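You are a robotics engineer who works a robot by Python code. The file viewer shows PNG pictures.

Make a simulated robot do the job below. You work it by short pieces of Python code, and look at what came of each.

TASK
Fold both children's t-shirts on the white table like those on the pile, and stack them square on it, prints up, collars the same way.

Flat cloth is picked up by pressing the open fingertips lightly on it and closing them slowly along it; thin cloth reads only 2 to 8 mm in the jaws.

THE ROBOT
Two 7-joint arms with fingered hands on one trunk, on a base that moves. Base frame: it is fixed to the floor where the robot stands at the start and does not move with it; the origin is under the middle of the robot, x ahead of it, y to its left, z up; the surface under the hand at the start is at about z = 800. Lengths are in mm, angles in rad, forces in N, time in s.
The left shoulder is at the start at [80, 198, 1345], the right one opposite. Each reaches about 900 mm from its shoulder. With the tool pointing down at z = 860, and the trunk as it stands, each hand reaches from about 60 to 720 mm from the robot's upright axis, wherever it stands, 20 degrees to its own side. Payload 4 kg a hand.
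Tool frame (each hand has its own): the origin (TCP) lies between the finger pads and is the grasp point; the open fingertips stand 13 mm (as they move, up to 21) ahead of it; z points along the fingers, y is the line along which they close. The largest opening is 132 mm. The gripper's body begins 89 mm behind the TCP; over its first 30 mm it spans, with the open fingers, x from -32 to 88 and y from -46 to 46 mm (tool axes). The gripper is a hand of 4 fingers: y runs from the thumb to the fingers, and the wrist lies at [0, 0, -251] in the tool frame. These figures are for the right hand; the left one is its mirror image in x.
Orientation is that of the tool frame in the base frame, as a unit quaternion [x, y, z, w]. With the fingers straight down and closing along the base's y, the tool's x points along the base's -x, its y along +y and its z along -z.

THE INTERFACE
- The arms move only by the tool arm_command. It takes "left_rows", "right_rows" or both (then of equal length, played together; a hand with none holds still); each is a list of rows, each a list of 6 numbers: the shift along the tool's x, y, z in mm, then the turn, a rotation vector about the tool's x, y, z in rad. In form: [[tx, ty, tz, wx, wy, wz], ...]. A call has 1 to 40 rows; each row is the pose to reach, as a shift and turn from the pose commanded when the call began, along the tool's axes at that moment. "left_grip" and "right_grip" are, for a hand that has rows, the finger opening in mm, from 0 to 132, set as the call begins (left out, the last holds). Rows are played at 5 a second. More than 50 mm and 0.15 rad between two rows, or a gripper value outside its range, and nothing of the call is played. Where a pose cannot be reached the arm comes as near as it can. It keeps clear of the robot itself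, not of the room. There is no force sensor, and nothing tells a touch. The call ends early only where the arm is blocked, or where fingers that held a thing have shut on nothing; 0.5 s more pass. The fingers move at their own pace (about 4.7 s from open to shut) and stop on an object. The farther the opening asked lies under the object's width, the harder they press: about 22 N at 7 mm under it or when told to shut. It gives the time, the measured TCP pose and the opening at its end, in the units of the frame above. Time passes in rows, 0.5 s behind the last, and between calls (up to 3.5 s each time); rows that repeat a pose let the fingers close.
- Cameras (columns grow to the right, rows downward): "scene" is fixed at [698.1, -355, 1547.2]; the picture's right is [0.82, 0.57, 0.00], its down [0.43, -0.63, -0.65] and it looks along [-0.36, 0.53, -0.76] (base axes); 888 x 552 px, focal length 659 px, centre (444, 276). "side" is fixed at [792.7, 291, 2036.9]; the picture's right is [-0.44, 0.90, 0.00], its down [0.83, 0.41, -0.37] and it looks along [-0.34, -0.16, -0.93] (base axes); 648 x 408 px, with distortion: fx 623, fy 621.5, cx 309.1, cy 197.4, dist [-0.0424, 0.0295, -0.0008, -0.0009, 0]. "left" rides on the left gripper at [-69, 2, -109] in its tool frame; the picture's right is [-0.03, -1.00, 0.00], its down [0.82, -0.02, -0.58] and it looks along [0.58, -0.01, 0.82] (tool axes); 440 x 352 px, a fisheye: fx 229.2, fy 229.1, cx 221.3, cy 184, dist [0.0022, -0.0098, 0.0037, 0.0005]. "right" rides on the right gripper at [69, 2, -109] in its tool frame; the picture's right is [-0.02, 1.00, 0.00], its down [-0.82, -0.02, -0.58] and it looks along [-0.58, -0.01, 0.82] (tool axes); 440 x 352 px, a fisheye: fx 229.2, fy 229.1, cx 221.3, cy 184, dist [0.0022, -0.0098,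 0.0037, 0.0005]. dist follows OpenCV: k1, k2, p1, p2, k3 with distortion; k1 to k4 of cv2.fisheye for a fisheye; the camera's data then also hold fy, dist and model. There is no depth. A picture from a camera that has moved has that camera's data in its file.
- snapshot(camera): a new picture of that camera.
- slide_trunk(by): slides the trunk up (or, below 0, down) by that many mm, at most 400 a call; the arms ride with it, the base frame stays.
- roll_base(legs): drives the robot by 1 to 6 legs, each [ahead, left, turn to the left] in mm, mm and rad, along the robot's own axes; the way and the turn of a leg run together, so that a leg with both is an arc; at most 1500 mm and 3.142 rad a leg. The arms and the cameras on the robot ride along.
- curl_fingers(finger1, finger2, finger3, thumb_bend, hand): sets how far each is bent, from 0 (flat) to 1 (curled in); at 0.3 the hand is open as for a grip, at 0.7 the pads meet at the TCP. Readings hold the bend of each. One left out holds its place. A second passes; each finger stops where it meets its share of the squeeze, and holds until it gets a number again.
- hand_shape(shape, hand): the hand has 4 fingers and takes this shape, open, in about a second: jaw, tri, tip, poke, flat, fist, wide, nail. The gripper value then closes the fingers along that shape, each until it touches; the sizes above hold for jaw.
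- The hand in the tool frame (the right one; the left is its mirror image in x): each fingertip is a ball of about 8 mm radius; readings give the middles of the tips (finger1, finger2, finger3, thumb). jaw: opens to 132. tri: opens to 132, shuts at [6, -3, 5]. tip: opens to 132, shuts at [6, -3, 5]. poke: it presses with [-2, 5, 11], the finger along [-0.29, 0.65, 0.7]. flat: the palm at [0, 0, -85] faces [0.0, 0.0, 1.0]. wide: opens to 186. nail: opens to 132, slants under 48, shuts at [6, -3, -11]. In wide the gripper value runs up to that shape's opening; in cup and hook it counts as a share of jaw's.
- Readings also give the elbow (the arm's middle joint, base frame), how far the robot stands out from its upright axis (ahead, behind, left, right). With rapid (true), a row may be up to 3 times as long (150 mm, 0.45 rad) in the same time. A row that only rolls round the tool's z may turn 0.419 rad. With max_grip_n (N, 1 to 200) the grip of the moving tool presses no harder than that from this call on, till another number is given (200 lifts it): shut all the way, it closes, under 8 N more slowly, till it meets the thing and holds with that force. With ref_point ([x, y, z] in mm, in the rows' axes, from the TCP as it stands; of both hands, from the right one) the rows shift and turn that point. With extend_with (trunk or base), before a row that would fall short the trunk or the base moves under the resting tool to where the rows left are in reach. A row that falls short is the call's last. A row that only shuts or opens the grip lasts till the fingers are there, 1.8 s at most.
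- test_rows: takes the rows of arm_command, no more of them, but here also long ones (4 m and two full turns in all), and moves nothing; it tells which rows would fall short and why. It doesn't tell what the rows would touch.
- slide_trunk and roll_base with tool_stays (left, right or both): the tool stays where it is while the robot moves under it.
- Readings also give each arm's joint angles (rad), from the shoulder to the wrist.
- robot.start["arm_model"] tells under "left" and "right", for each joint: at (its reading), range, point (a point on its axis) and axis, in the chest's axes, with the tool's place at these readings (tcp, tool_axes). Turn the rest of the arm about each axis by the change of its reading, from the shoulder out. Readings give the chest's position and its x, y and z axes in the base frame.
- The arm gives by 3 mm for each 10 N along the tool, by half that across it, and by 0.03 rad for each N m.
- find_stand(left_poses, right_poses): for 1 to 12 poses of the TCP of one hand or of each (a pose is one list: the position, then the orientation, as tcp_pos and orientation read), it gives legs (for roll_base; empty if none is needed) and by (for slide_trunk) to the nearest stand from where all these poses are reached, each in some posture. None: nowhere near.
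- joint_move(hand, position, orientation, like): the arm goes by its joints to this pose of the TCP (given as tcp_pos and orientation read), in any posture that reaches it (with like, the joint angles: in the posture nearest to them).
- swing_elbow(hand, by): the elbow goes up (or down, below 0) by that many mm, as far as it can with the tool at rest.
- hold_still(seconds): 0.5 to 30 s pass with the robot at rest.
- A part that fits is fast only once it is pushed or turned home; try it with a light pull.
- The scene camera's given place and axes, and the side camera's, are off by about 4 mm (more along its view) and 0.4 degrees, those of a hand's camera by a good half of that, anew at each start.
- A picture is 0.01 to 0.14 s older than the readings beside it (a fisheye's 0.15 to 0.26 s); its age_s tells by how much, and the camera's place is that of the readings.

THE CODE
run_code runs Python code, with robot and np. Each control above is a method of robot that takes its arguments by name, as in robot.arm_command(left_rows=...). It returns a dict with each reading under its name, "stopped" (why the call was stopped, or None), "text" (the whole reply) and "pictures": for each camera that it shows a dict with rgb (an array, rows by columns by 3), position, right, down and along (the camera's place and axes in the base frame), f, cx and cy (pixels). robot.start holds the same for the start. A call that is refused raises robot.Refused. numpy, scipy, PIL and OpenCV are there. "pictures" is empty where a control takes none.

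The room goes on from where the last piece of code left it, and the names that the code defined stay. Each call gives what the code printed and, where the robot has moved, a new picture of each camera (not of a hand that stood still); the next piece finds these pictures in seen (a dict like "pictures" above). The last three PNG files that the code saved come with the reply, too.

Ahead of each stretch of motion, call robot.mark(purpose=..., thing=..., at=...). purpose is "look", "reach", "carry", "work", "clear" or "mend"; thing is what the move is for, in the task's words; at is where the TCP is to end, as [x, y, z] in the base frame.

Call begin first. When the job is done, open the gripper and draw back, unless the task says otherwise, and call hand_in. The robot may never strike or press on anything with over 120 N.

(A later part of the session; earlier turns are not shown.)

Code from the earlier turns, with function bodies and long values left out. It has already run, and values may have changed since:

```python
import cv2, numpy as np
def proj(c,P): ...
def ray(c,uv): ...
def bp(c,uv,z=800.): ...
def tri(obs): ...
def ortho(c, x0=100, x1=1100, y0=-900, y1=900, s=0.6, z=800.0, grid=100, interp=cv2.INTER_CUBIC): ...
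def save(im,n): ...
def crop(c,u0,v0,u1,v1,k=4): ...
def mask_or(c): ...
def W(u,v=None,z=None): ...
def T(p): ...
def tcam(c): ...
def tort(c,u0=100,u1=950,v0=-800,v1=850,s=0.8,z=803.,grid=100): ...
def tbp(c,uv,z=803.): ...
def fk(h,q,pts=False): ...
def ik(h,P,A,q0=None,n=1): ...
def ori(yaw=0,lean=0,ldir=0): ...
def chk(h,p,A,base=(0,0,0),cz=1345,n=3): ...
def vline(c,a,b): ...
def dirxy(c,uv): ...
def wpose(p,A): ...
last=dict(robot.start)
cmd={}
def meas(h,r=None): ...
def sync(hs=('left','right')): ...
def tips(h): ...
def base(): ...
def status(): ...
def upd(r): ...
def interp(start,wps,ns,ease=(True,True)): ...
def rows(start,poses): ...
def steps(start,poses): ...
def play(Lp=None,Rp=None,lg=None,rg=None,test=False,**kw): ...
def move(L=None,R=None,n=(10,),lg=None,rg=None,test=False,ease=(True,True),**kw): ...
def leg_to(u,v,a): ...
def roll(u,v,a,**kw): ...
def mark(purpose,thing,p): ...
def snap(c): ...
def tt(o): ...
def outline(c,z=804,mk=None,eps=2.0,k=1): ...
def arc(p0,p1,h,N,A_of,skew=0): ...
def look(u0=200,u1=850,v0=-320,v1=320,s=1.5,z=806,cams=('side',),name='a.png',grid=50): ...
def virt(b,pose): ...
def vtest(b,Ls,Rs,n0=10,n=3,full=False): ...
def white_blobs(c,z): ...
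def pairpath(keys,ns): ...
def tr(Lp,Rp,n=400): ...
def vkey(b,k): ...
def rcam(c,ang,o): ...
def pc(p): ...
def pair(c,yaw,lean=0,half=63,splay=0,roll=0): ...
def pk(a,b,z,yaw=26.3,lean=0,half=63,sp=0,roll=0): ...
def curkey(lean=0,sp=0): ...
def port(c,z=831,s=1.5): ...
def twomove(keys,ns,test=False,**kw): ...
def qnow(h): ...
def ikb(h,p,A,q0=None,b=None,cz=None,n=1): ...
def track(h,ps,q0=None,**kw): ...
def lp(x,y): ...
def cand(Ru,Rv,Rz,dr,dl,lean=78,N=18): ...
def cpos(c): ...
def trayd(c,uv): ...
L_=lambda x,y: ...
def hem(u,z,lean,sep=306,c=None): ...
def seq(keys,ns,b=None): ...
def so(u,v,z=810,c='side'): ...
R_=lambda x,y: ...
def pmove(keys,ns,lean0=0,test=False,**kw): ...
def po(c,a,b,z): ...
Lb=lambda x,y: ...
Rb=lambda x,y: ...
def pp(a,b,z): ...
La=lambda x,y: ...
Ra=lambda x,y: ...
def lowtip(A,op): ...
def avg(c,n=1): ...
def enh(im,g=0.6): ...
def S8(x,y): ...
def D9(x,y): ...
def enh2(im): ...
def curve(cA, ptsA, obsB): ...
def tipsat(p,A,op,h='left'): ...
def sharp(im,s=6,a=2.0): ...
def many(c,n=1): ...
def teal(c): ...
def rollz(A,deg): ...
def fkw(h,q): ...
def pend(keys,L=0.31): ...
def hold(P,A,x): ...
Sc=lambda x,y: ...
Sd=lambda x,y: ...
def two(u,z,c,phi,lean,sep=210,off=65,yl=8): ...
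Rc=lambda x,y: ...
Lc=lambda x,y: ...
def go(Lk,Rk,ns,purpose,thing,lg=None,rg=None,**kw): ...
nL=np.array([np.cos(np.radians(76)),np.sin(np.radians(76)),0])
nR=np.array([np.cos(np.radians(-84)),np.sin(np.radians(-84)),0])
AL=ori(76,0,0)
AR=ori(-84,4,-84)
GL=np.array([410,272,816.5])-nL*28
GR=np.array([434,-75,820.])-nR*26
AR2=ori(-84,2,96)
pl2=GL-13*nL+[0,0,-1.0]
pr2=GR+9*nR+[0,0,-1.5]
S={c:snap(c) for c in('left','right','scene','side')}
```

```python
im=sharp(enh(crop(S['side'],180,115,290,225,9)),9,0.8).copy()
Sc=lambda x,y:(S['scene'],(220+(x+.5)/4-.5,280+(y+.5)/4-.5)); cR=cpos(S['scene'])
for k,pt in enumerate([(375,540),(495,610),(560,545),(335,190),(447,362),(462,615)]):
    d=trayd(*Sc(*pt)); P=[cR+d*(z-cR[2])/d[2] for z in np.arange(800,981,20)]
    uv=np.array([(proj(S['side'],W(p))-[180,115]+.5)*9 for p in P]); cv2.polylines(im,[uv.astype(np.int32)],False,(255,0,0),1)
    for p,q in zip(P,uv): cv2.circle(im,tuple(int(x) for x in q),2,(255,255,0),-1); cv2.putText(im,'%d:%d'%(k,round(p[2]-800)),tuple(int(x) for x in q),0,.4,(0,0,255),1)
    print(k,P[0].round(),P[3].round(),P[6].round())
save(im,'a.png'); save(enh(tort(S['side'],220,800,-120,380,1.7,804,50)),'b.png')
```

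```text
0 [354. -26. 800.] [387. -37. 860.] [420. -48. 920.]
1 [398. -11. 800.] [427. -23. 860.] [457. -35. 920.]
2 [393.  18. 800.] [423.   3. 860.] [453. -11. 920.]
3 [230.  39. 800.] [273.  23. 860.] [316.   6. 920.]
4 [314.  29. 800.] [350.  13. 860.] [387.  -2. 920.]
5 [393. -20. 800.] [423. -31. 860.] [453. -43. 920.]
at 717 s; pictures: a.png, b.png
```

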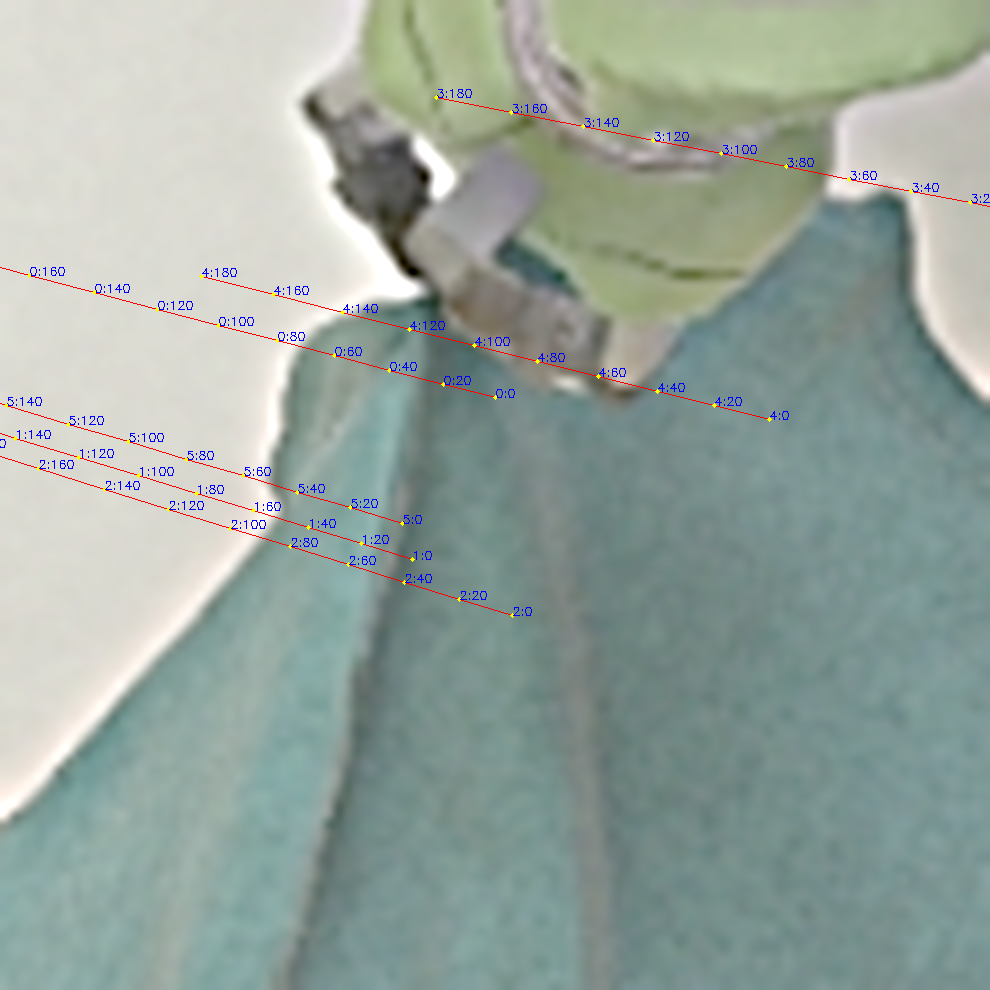

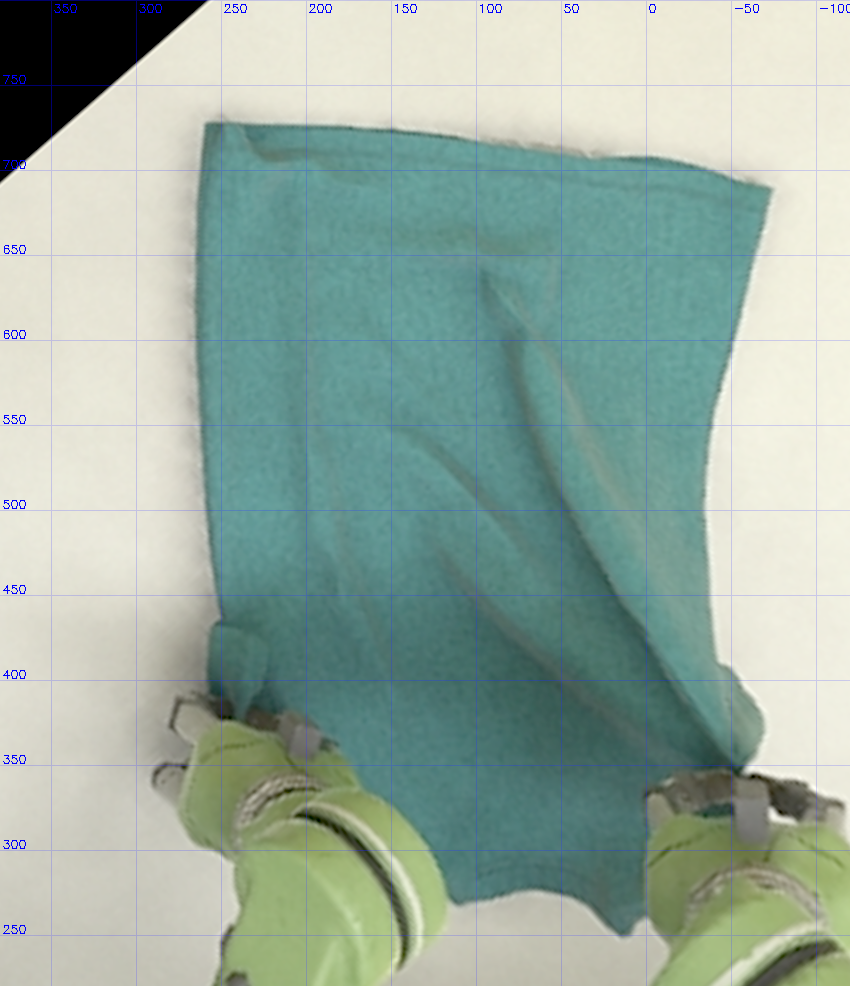

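```python
Rk=[hold((383,30,935),ori(-72,25,-75),-18),hold((386,64,875),ori(-66,20,-70),-18)]
Lk=[((370,266,827),ori(73)),((378,325,827),ori(72))]
go(Lk,Rk,(3,5),'work','teal t-shirt, lay its right sleeve outward')
S={c:snap(c) for c in('left','right','scene','side')}
save(enh(crop(S['right'],0,0,440,352,2.5)[::-1,::-1]),'a.png')
```

```text
every row is in reach [3, 5]
t 719.0 stopped None base [8.56630e+01 1.21831e+02 1.00000e-03] chest z 1406.1
left [379.1 325.8 826. ] err [ 1.1  0.8 -1. ] 0.006 grip 0.0 tipz [821.2 820.1 821.1 820.5] q [ 0.03 -0.41  0.04  2.04  2.45  2.06  0.53]
right [370.5  60.2 880.3] err [ 1.7  1.6 -0.8] 0.005 grip 0.0 tipz [871.9 871.4 876.7 876.9] q [-0.89 -0.62  0.82  1.5   1.93  2.39  1.08]
at 719 s; pictures: scene, right, left, side, a.png
```

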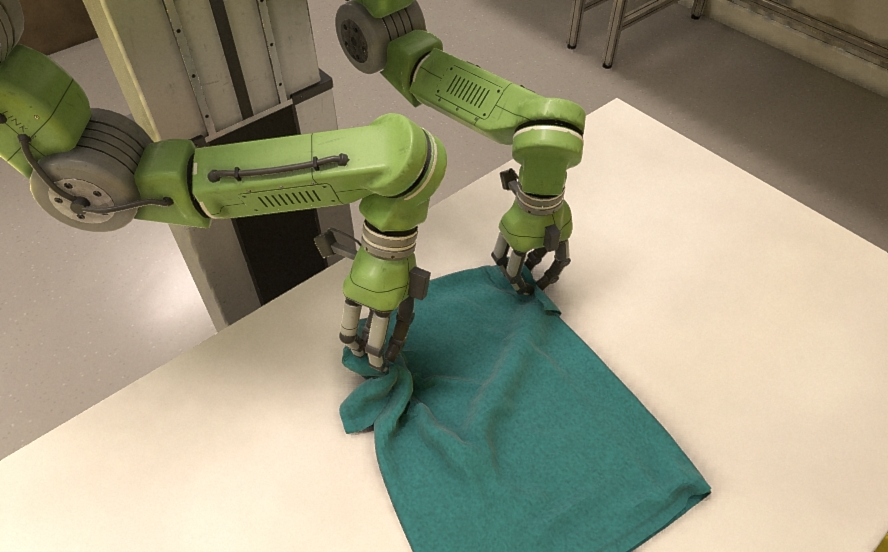

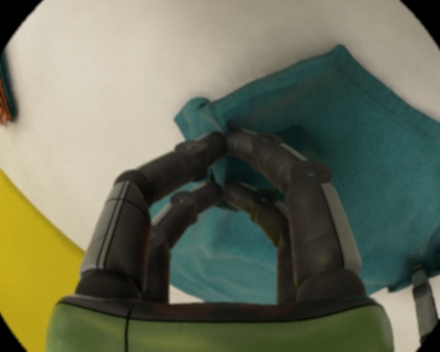

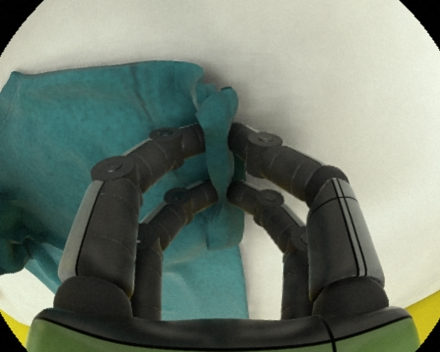

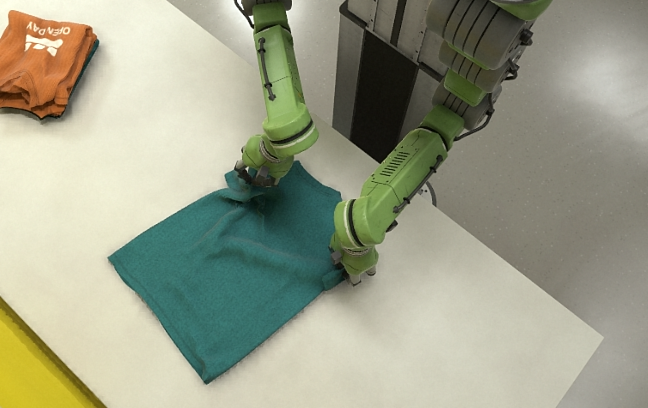

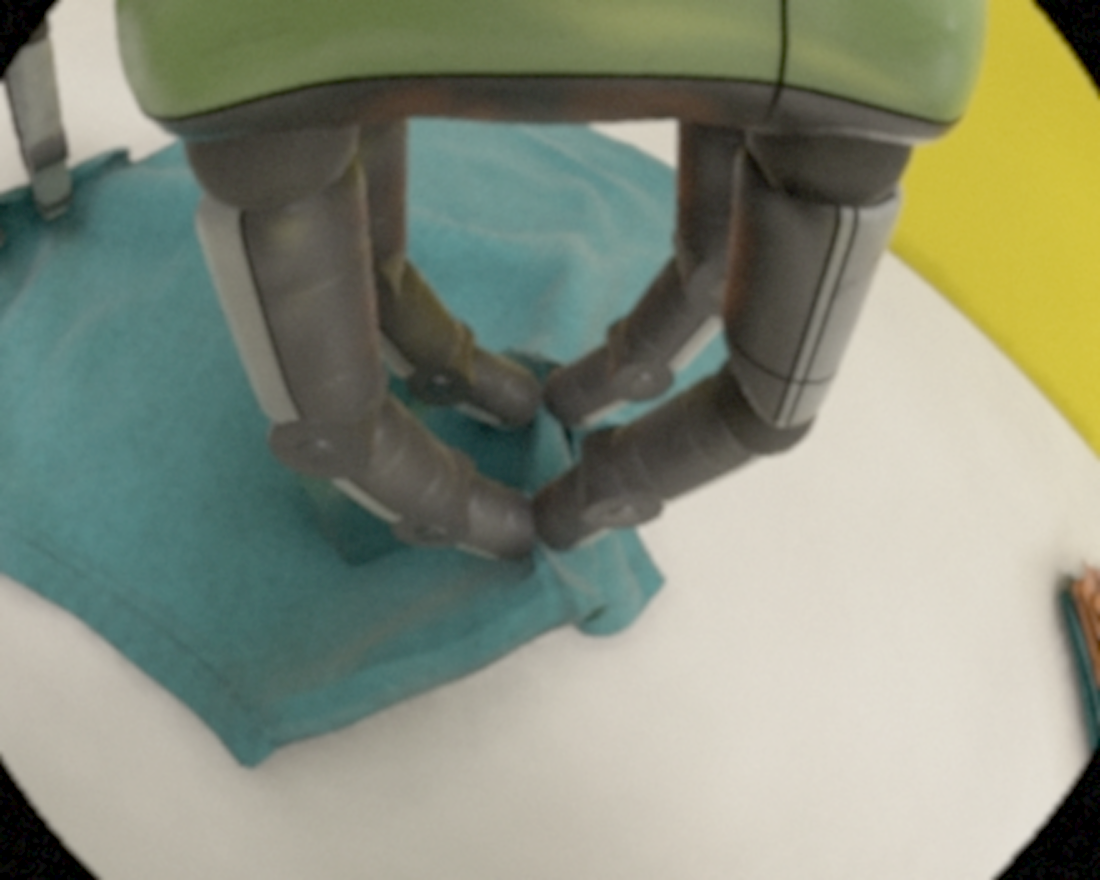

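```python
save(sharp(enh(crop(S['scene'],310,300,480,480,6)),6,0.6),'a.png'); save(enh(tort(S['side'],220,800,-120,420,1.7,804,50)),'b.png')
print(tbp(S['scene'],(347,432),802).round(),tbp(S['scene'],(341,408),815).round(),tbp(S['scene'],(374,431),805).round())
```

```text
[[402.  -8. 802.]] [[376.   3. 815.]] [[424.  18. 805.]]
at 719 s; pictures: a.png, b.png
```

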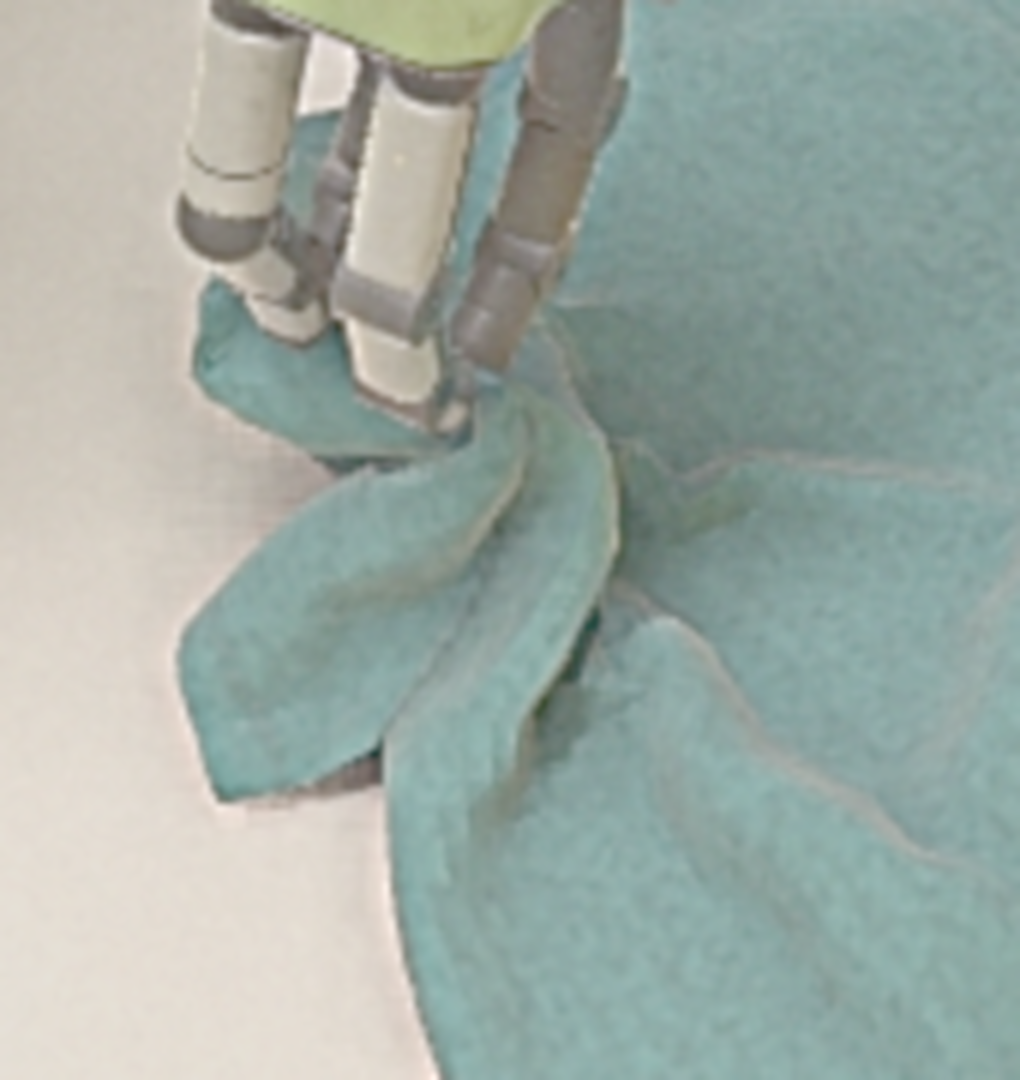

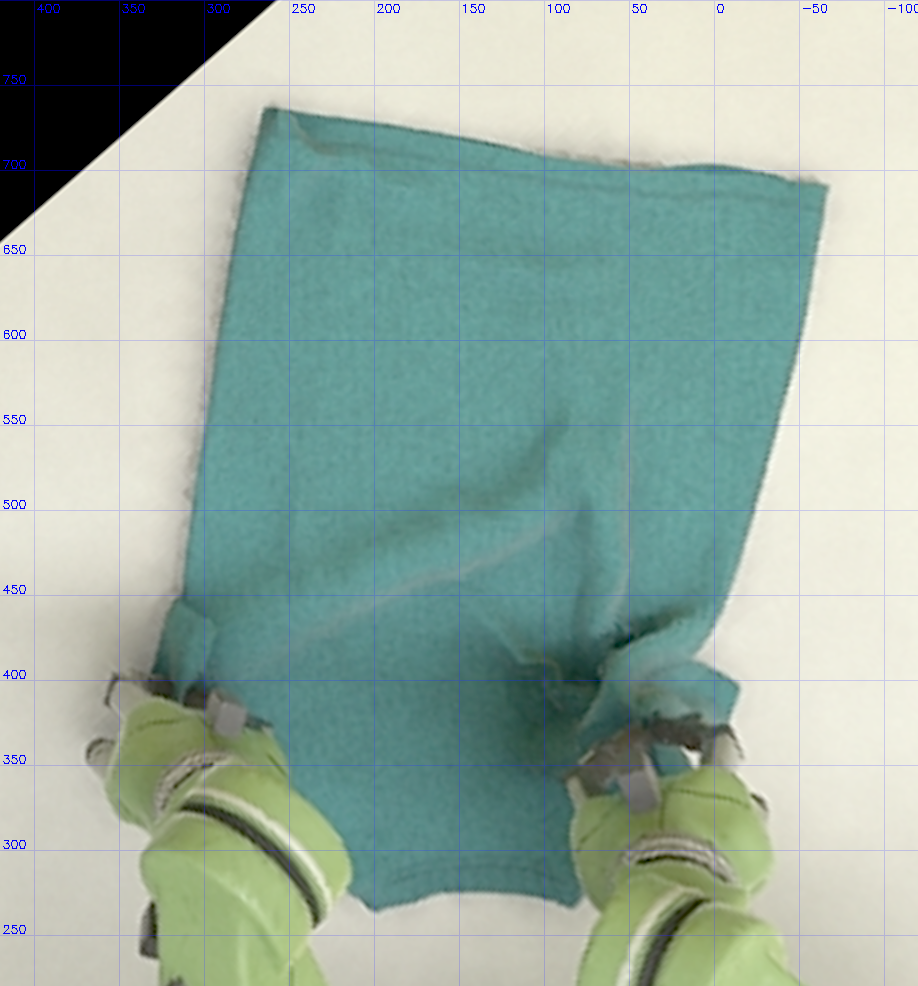

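```python
Rk=[hold((362,48,850),ori(-80,14,-80),-18),hold((348,34,826),ori(-92,6,-90),-18)]
Lk=[((379,330,827),ori(72)),((380,334,826),ori(72))]
if go(Lk,Rk,(3,4),'work','teal t-shirt, lay its right sleeve outward'):
    pr=cmd['right'][0]
    go(None,[(pr+[0,-6,2],None),(pr+[2,-16,22],ori(-92,4,-90)),((345,-25,895),ori(-100))],(4,3,4),'reach','teal t-shirt, right cuff',rg=30)
S={c:snap(c) for c in('left','right','scene','side')}
save(enh(crop(S['right'],0,0,440,352,2.5)[::-1,::-1]),'a.png')
save(np.hstack([enh(tort(S[c],200,780,-130,400,1.6,804,50)) for c in('side','scene')]),'b.png')
```

```text
every row is in reach [3, 4]
t 721.0 stopped None base [8.56630e+01 1.21831e+02 1.00000e-03] chest z 1406.1
left [381.3 334.2 825. ] err [ 1.3  0.2 -1. ] 0.003 grip 0.0 tipz [820.2 819.1 820.1 819.5] q [ 0.07 -0.4   0.04  2.03  2.45  2.06  0.49]
right [331.4  35.8 831.3] err [ 1.4  0.6 -0.6] 0.006 grip 0.0 tipz [824.1 824.6 826.  826.1] q [-0.69 -0.67  0.54  1.74  2.35  2.08  1.59]
every row is in reach [4, 3, 4]
t 724.4 stopped None base [8.56630e+01 1.21831e+02 1.00000e-03] chest z 1406.1
left [381.2 334.1 825.1] err [ 1.2  0.1 -0.9] 0.003 grip 0.0 tipz [820.3 819.2 820.2 819.6] q [ 0.07 -0.4   0.04  2.03  2.45  2.06  0.49]
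right [346.5 -24.4 894.1] err [ 1.5  0.6 -0.9] 0.003 grip 31.7 tipz [888.4 890.  888.7 889.7] q [-0.28 -0.84  0.67  1.94  2.37  2.2   1.25]
at 724 s; pictures: scene, right, left, side, a.png, b.png
```

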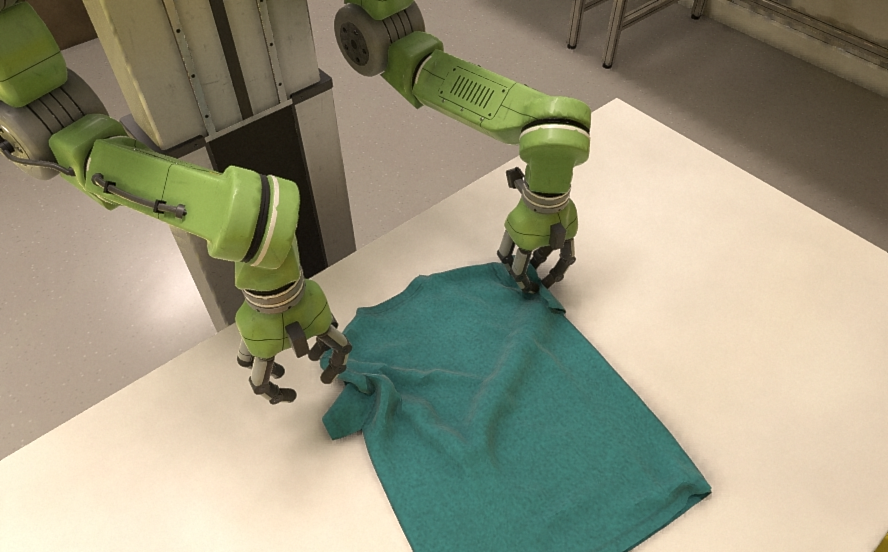

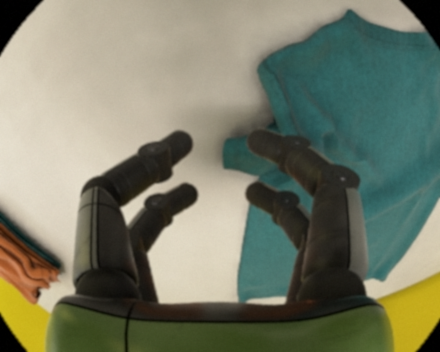

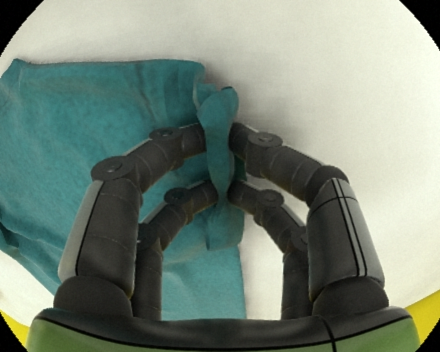

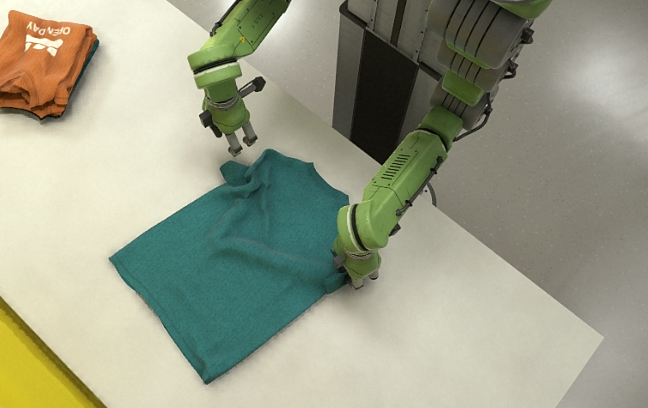

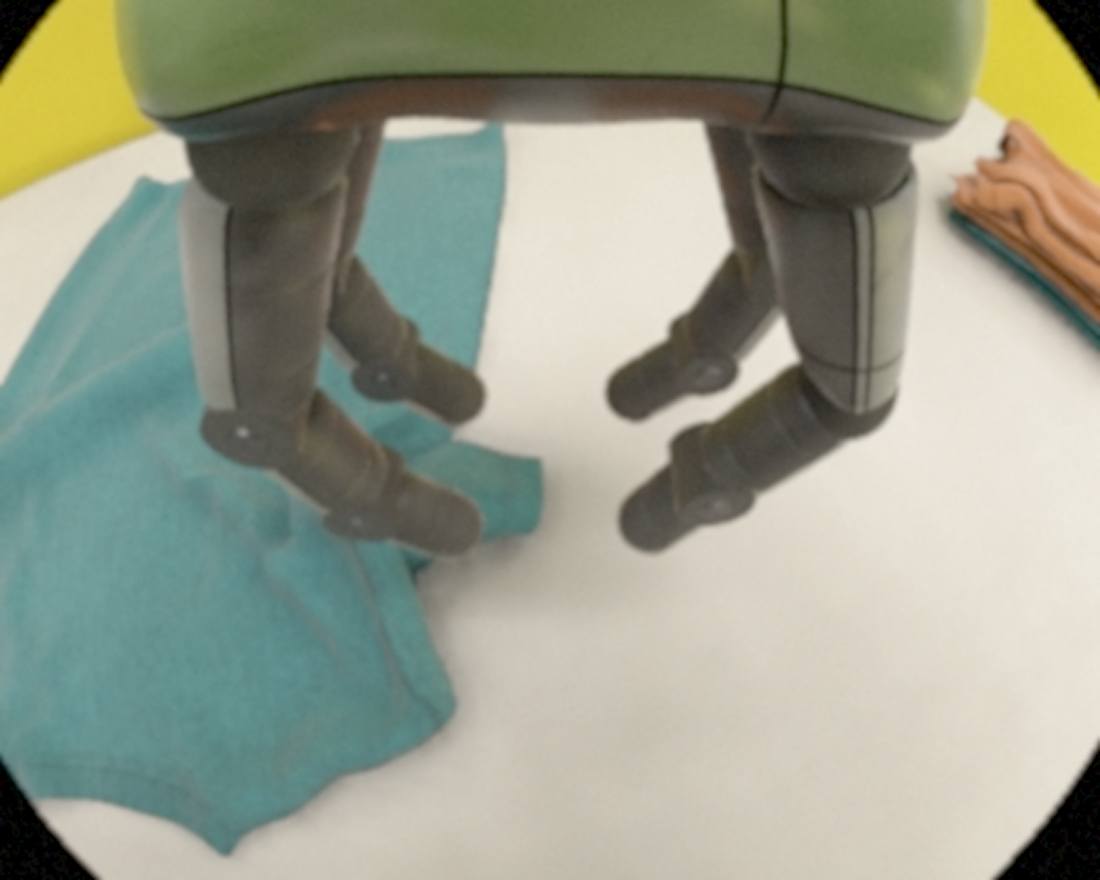

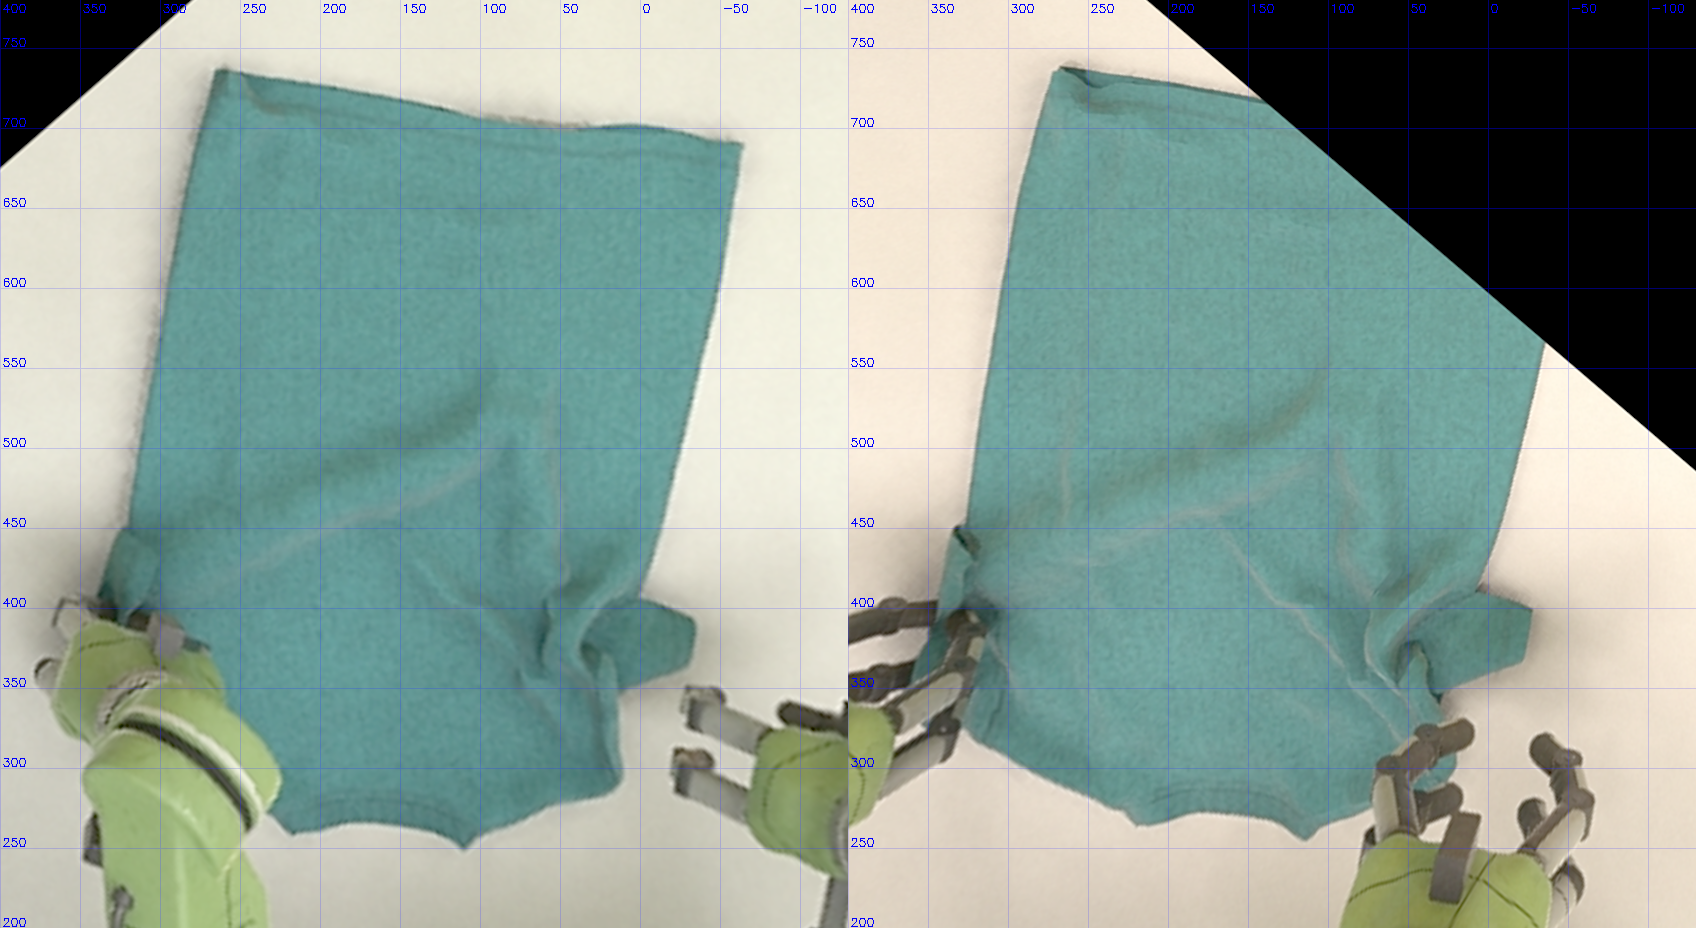

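```python
A=ori(-98,12,-8); nR=np.array([np.cos(np.radians(-98)),np.sin(np.radians(-98)),0])
P=np.array([384,-9,808.5])
if go(None,[hold(P+[-4,-4,32],A,18),hold(P,A,18)],(4,4),'reach','teal t-shirt, right cuff',rg=19):
    c=snap('right'); im0=enh(crop(c,70,20,370,300,3)[::-1,::-1])
save(im0,'a.png')
```

```text
every row is in reach [4, 4]
t 726.4 stopped None base [8.56370e+01 1.21928e+02 1.00000e-03] chest z 1406.2
left [380.8 334.4 825. ] err [ 0.8  0.4 -1. ] 0.003 grip 0.0 tipz [820.2 819.1 820.1 819.5] q [ 0.07 -0.4   0.04  2.03  2.45  2.06  0.49]
right [402.1  -9.9 819.5] err [1.9 1.4 1.4] 0.006 grip 19.5 tipz [811.7 818.5 819.  810.3] q [-0.37 -0.66  0.42  1.81  2.55  1.66  1.59]
at 726 s; pictures: scene, right, side, a.png
```

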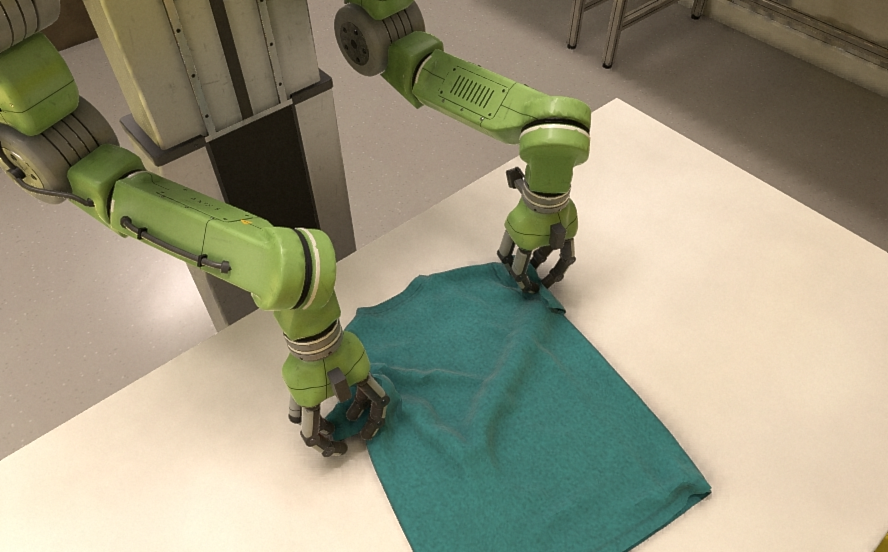

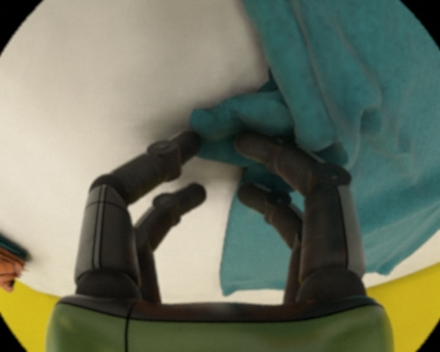

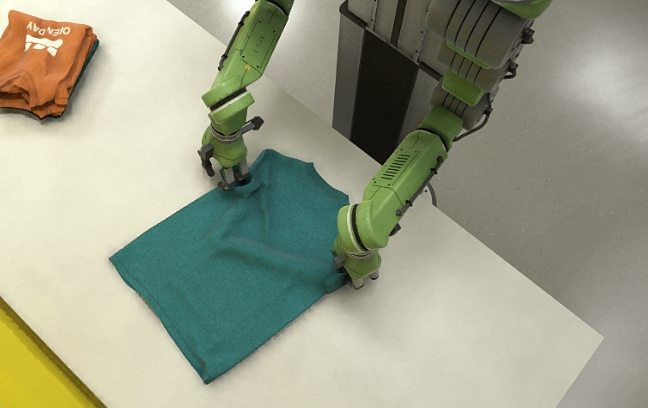

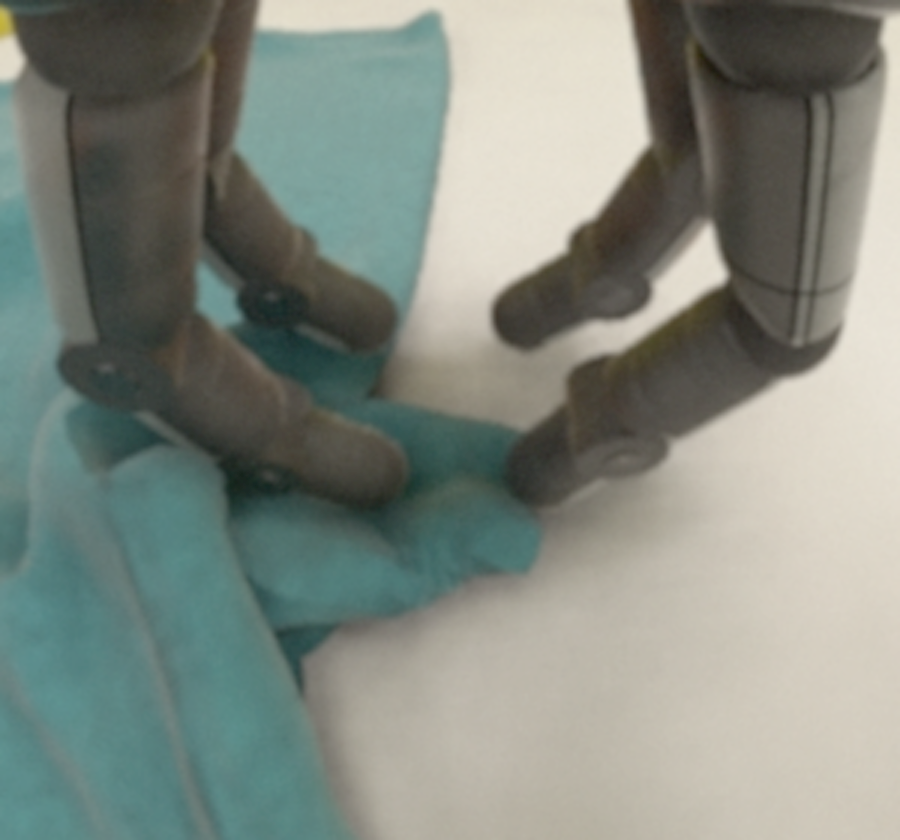

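```python
P2=P+6*nR
mark('work','teal t-shirt, pull its right sleeve out',P2)
move(None,[hold(P2,A,18),hold(P2,A,18)],n=(4,2),rg=0,ease=(False,True))
go(None,[hold((376,-30,828),ori(-100,10,-40),18),hold((366,-52,850),ori(-100,10,-60),18)],(3,4),'work','teal t-shirt, pull its right sleeve out'); print(last['right_fingertips'])
S={c:snap(c) for c in('left','right','scene','side')}
save(enh(crop(S['right'],0,0,440,352,2.5)[::-1,::-1]),'a.png')
save(np.hstack([enh(tort(S[c],200,780,-130,400,1.6,804,50)) for c in('side','scene')]),'b.png')
```

```text
every row is in reach [3, 4]
t 730.2 stopped None base [8.56630e+01 1.21831e+02 1.00000e-03] chest z 1406.1
left [381.3 334.1 825.1] err [ 1.3  0.1 -0.9] 0.003 grip 0.0 tipz [820.3 819.2 820.2 819.6] q [ 0.07 -0.4   0.04  2.03  2.45  2.06  0.49]
right [384.9 -53.2 857.2] err [ 1.7  0.9 -0.7] 0.006 grip 0.0 tipz [848.2 853.6 854.1 849.2] q [-0.3  -0.72  0.55  1.84  2.31  2.    1.37]
[[18.4, 11.4, 5.4], [-18.5, 5.4, 5.1], [-17.9, -4.4, 5.9], [18.5, -3.9, 6.5]]
at 730 s; pictures: scene, right, side, a.png, b.png
```

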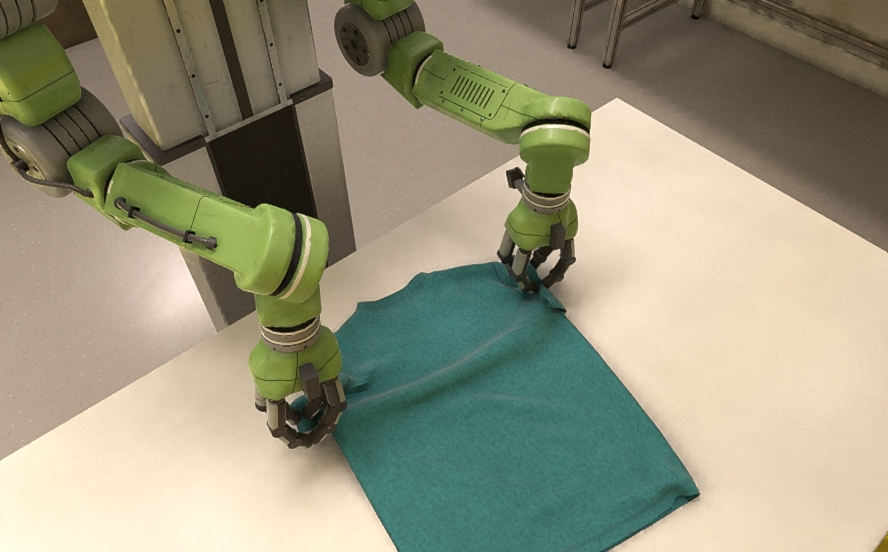

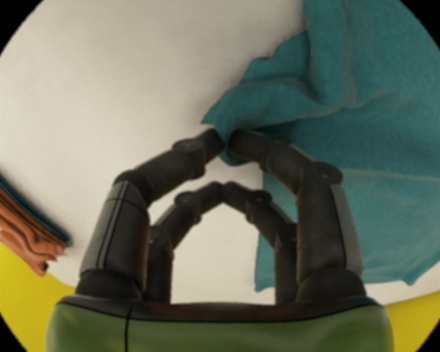

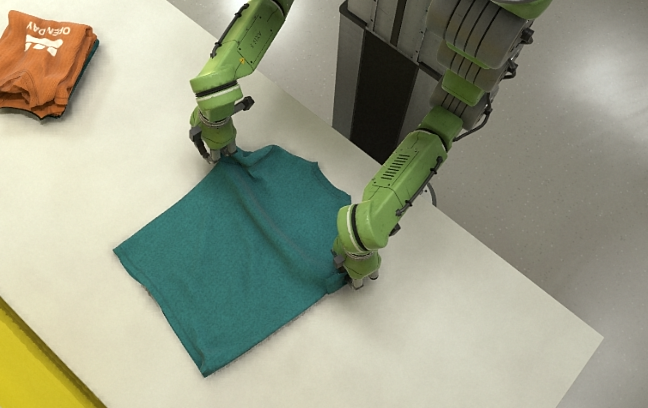

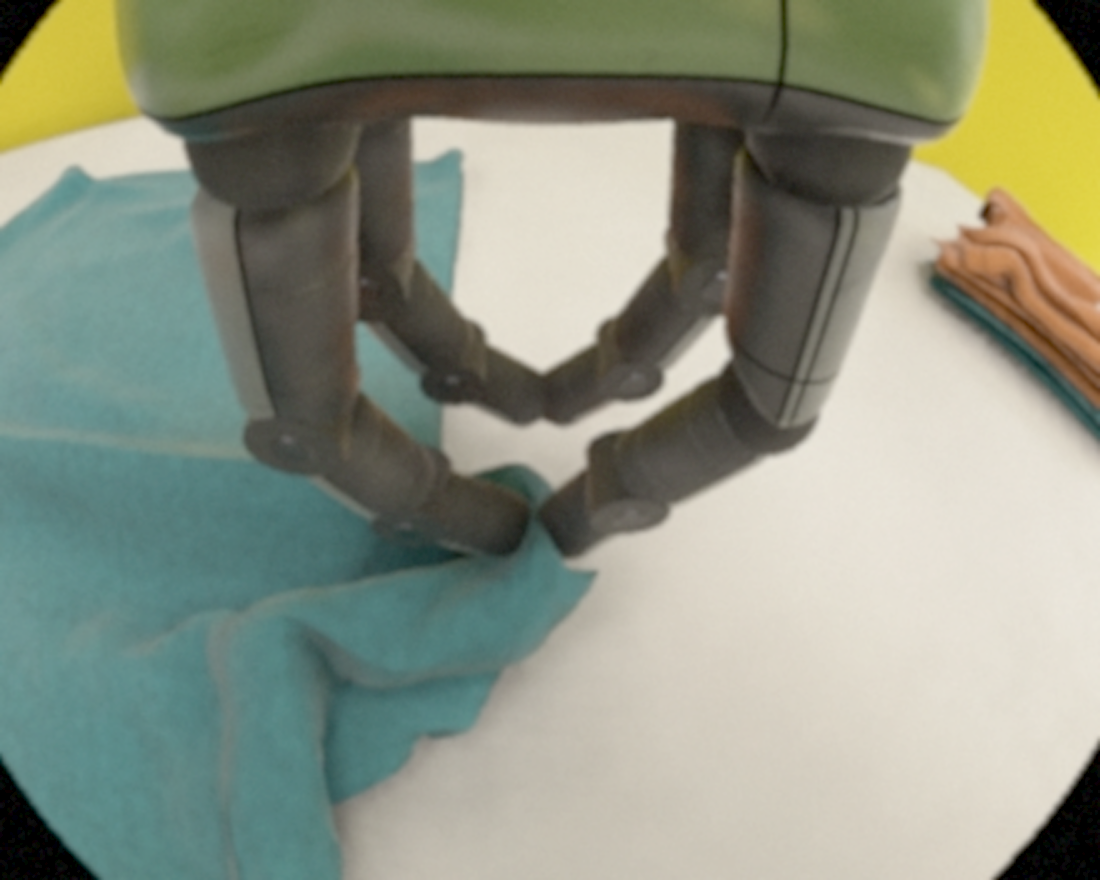

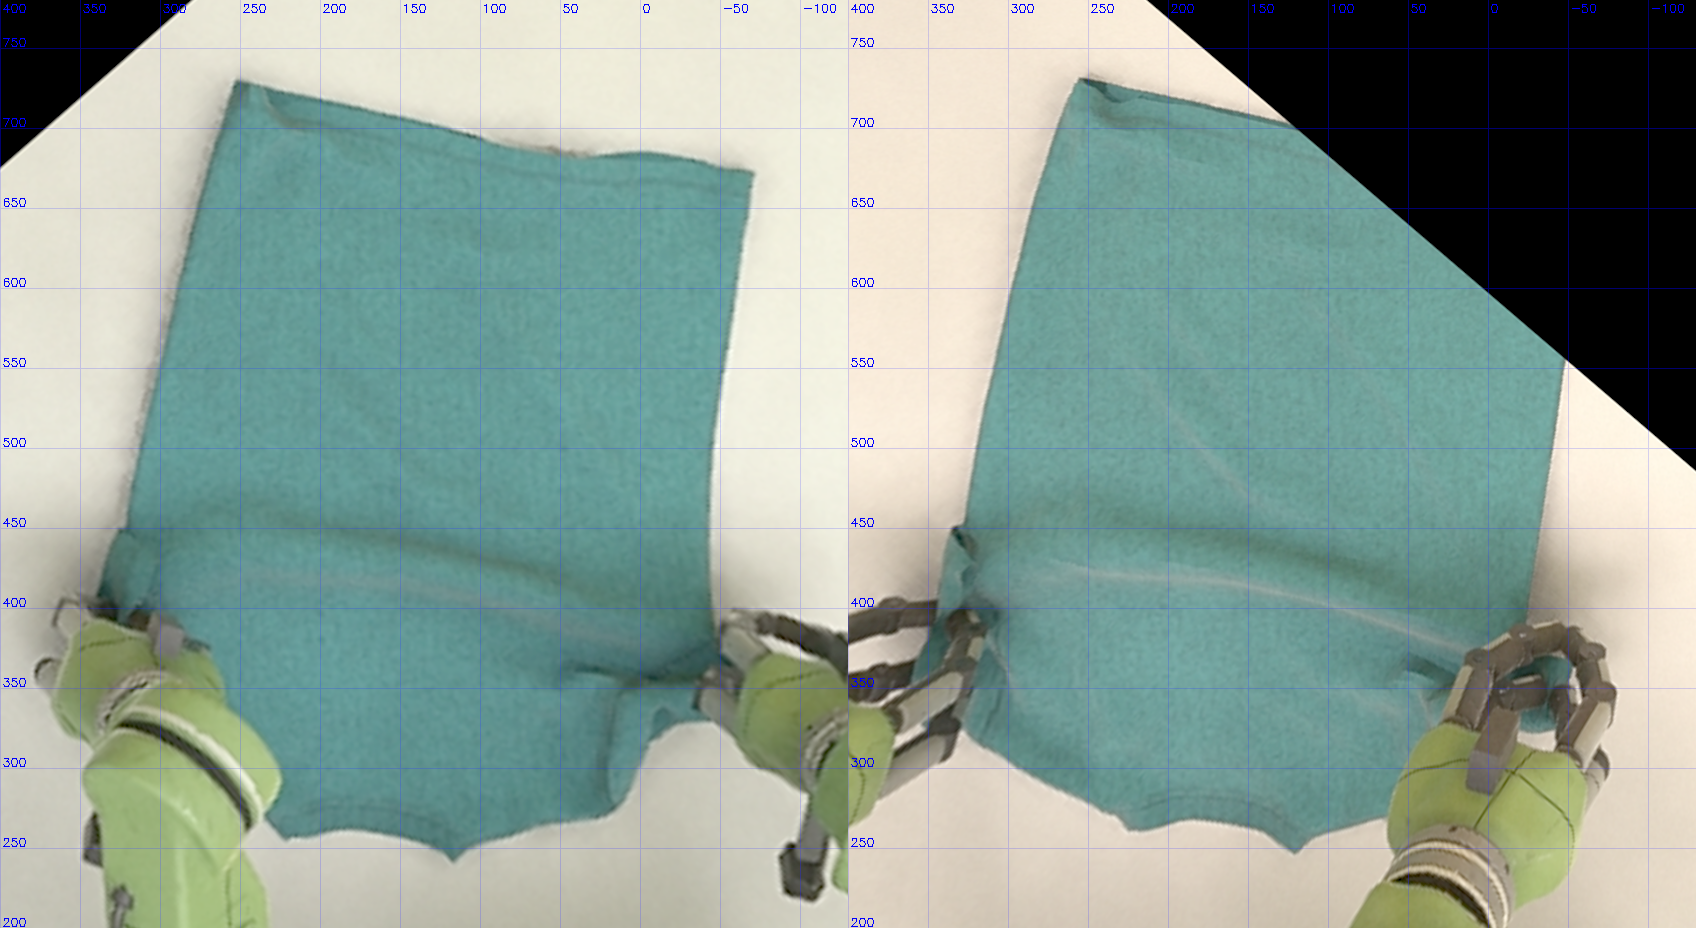

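```python
C=np.array([252,171,0.]); th=np.radians(-9.6); e_=np.array([np.cos(th),np.sin(th),0]); n_=np.array([-np.sin(th),np.cos(th),0])
sp=lambda a,b,z: C+a*e_+b*n_+[0,0,z]
Rk=[hold(sp(150,-160,885),ori(-100,8,-40),18),hold(sp(150,-100,903),ori(-100,8,-60),18)]
Lk=[(cmd['left'][0],ori(72,4,-100)),(cmd['left'][0],ori(72,9,-100))]
go(Lk,Rk,(4,4),'work','teal t-shirt, fold its right side in')
S={c:snap(c) for c in('left','right','scene','side')}
save(enh(crop(S['scene'],280,250,560,552,3.5)),'a.png')
```

```text
every row is in reach [4, 4]
t 736.2 stopped None base [8.56630e+01 1.21831e+02 1.00000e-03] chest z 1406.1
left [382.2 334.7 824.7] err [ 2.2  0.7 -1.3] 0.005 grip 0.0 tipz [820.7 820.4 818.8 818.2] q [ 0.24 -0.36  0.06  1.98  2.54  2.15  0.28]
right [402.6  46.2 909.1] err [ 2.1  1.1 -1.5] 0.005 grip 0.0 tipz [900.8 905.2 905.4 901.4] q [-0.61 -0.6   0.72  1.73  2.1   2.38  1.42]
at 736 s; pictures: scene, right, left, side, a.png
```

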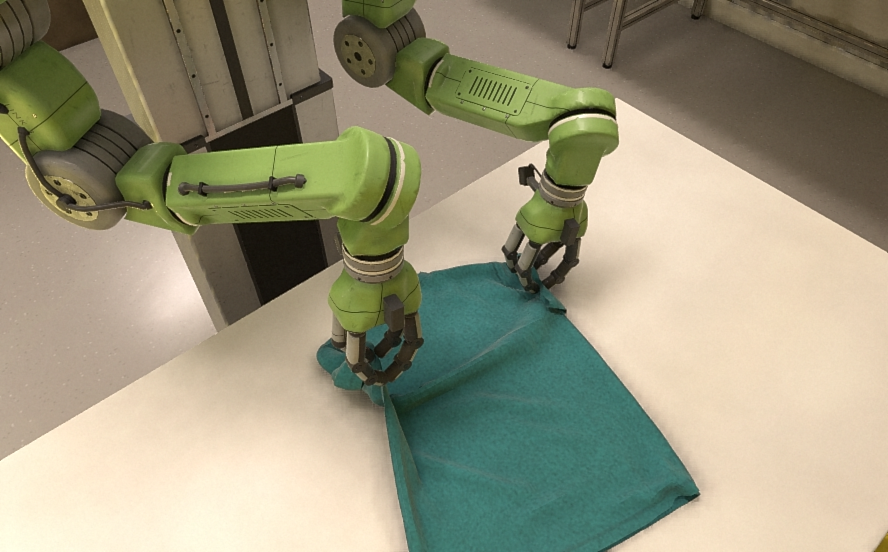

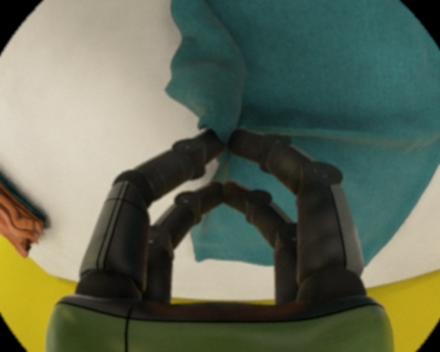

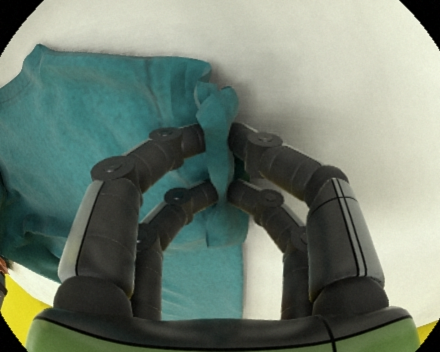

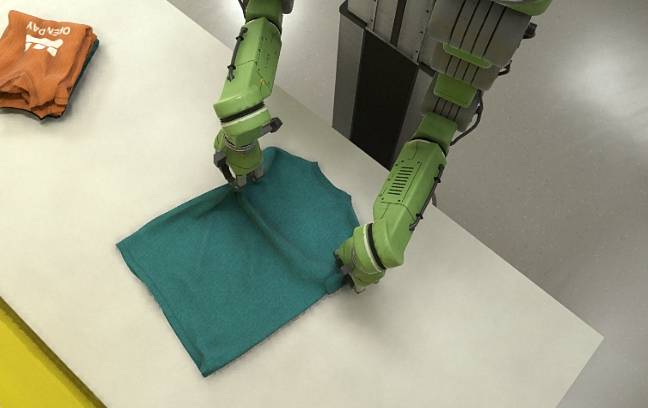

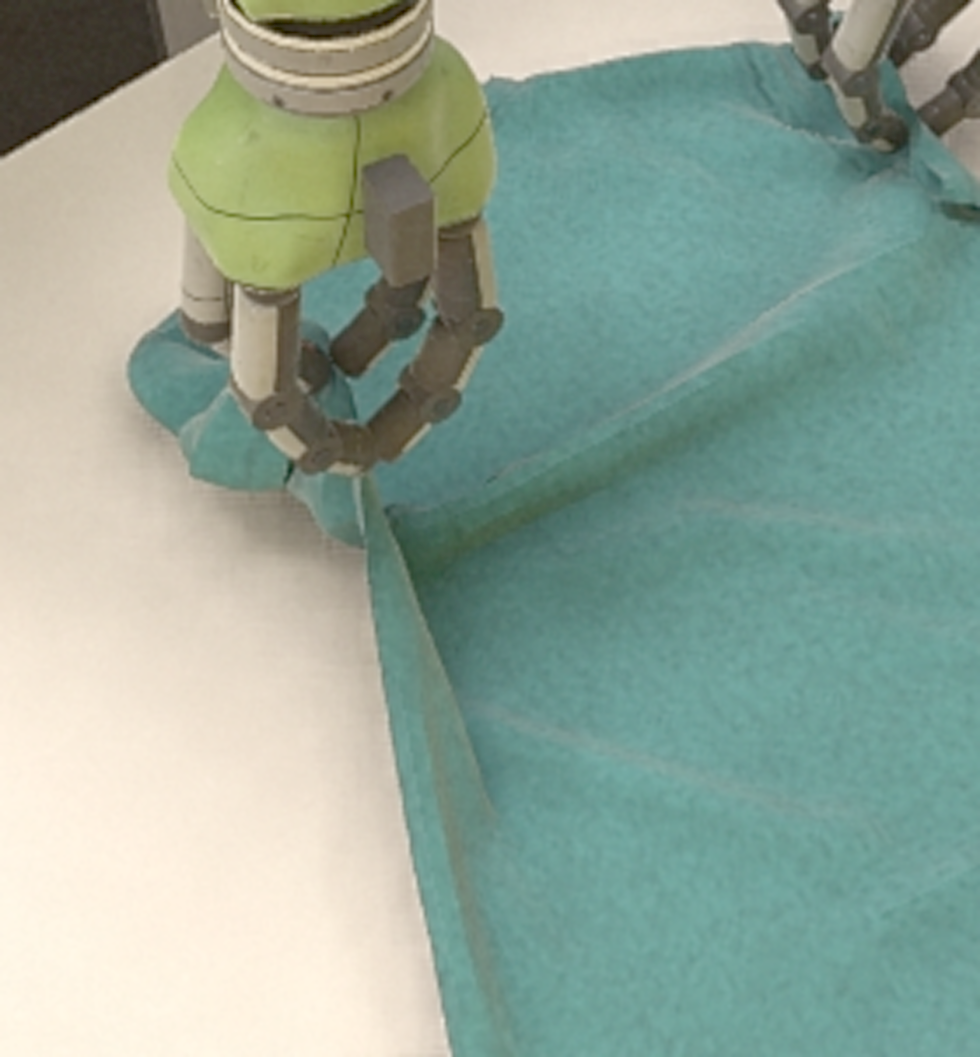

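```python
save(sharp(enh(np.ascontiguousarray(crop(S['right'],110,0,330,200,5)[::-1,::-1])),5,0.8),'a.png')
save(sharp(enh(crop(S['scene'],305,315,405,420,9)),9,0.7),'b.png')
save(np.hstack([enh(tort(S[c],200,780,-130,400,1.6,804,50)) for c in('side','scene')]),'c.png')
```

```text
at 736 s; pictures: a.png, b.png, c.png
```

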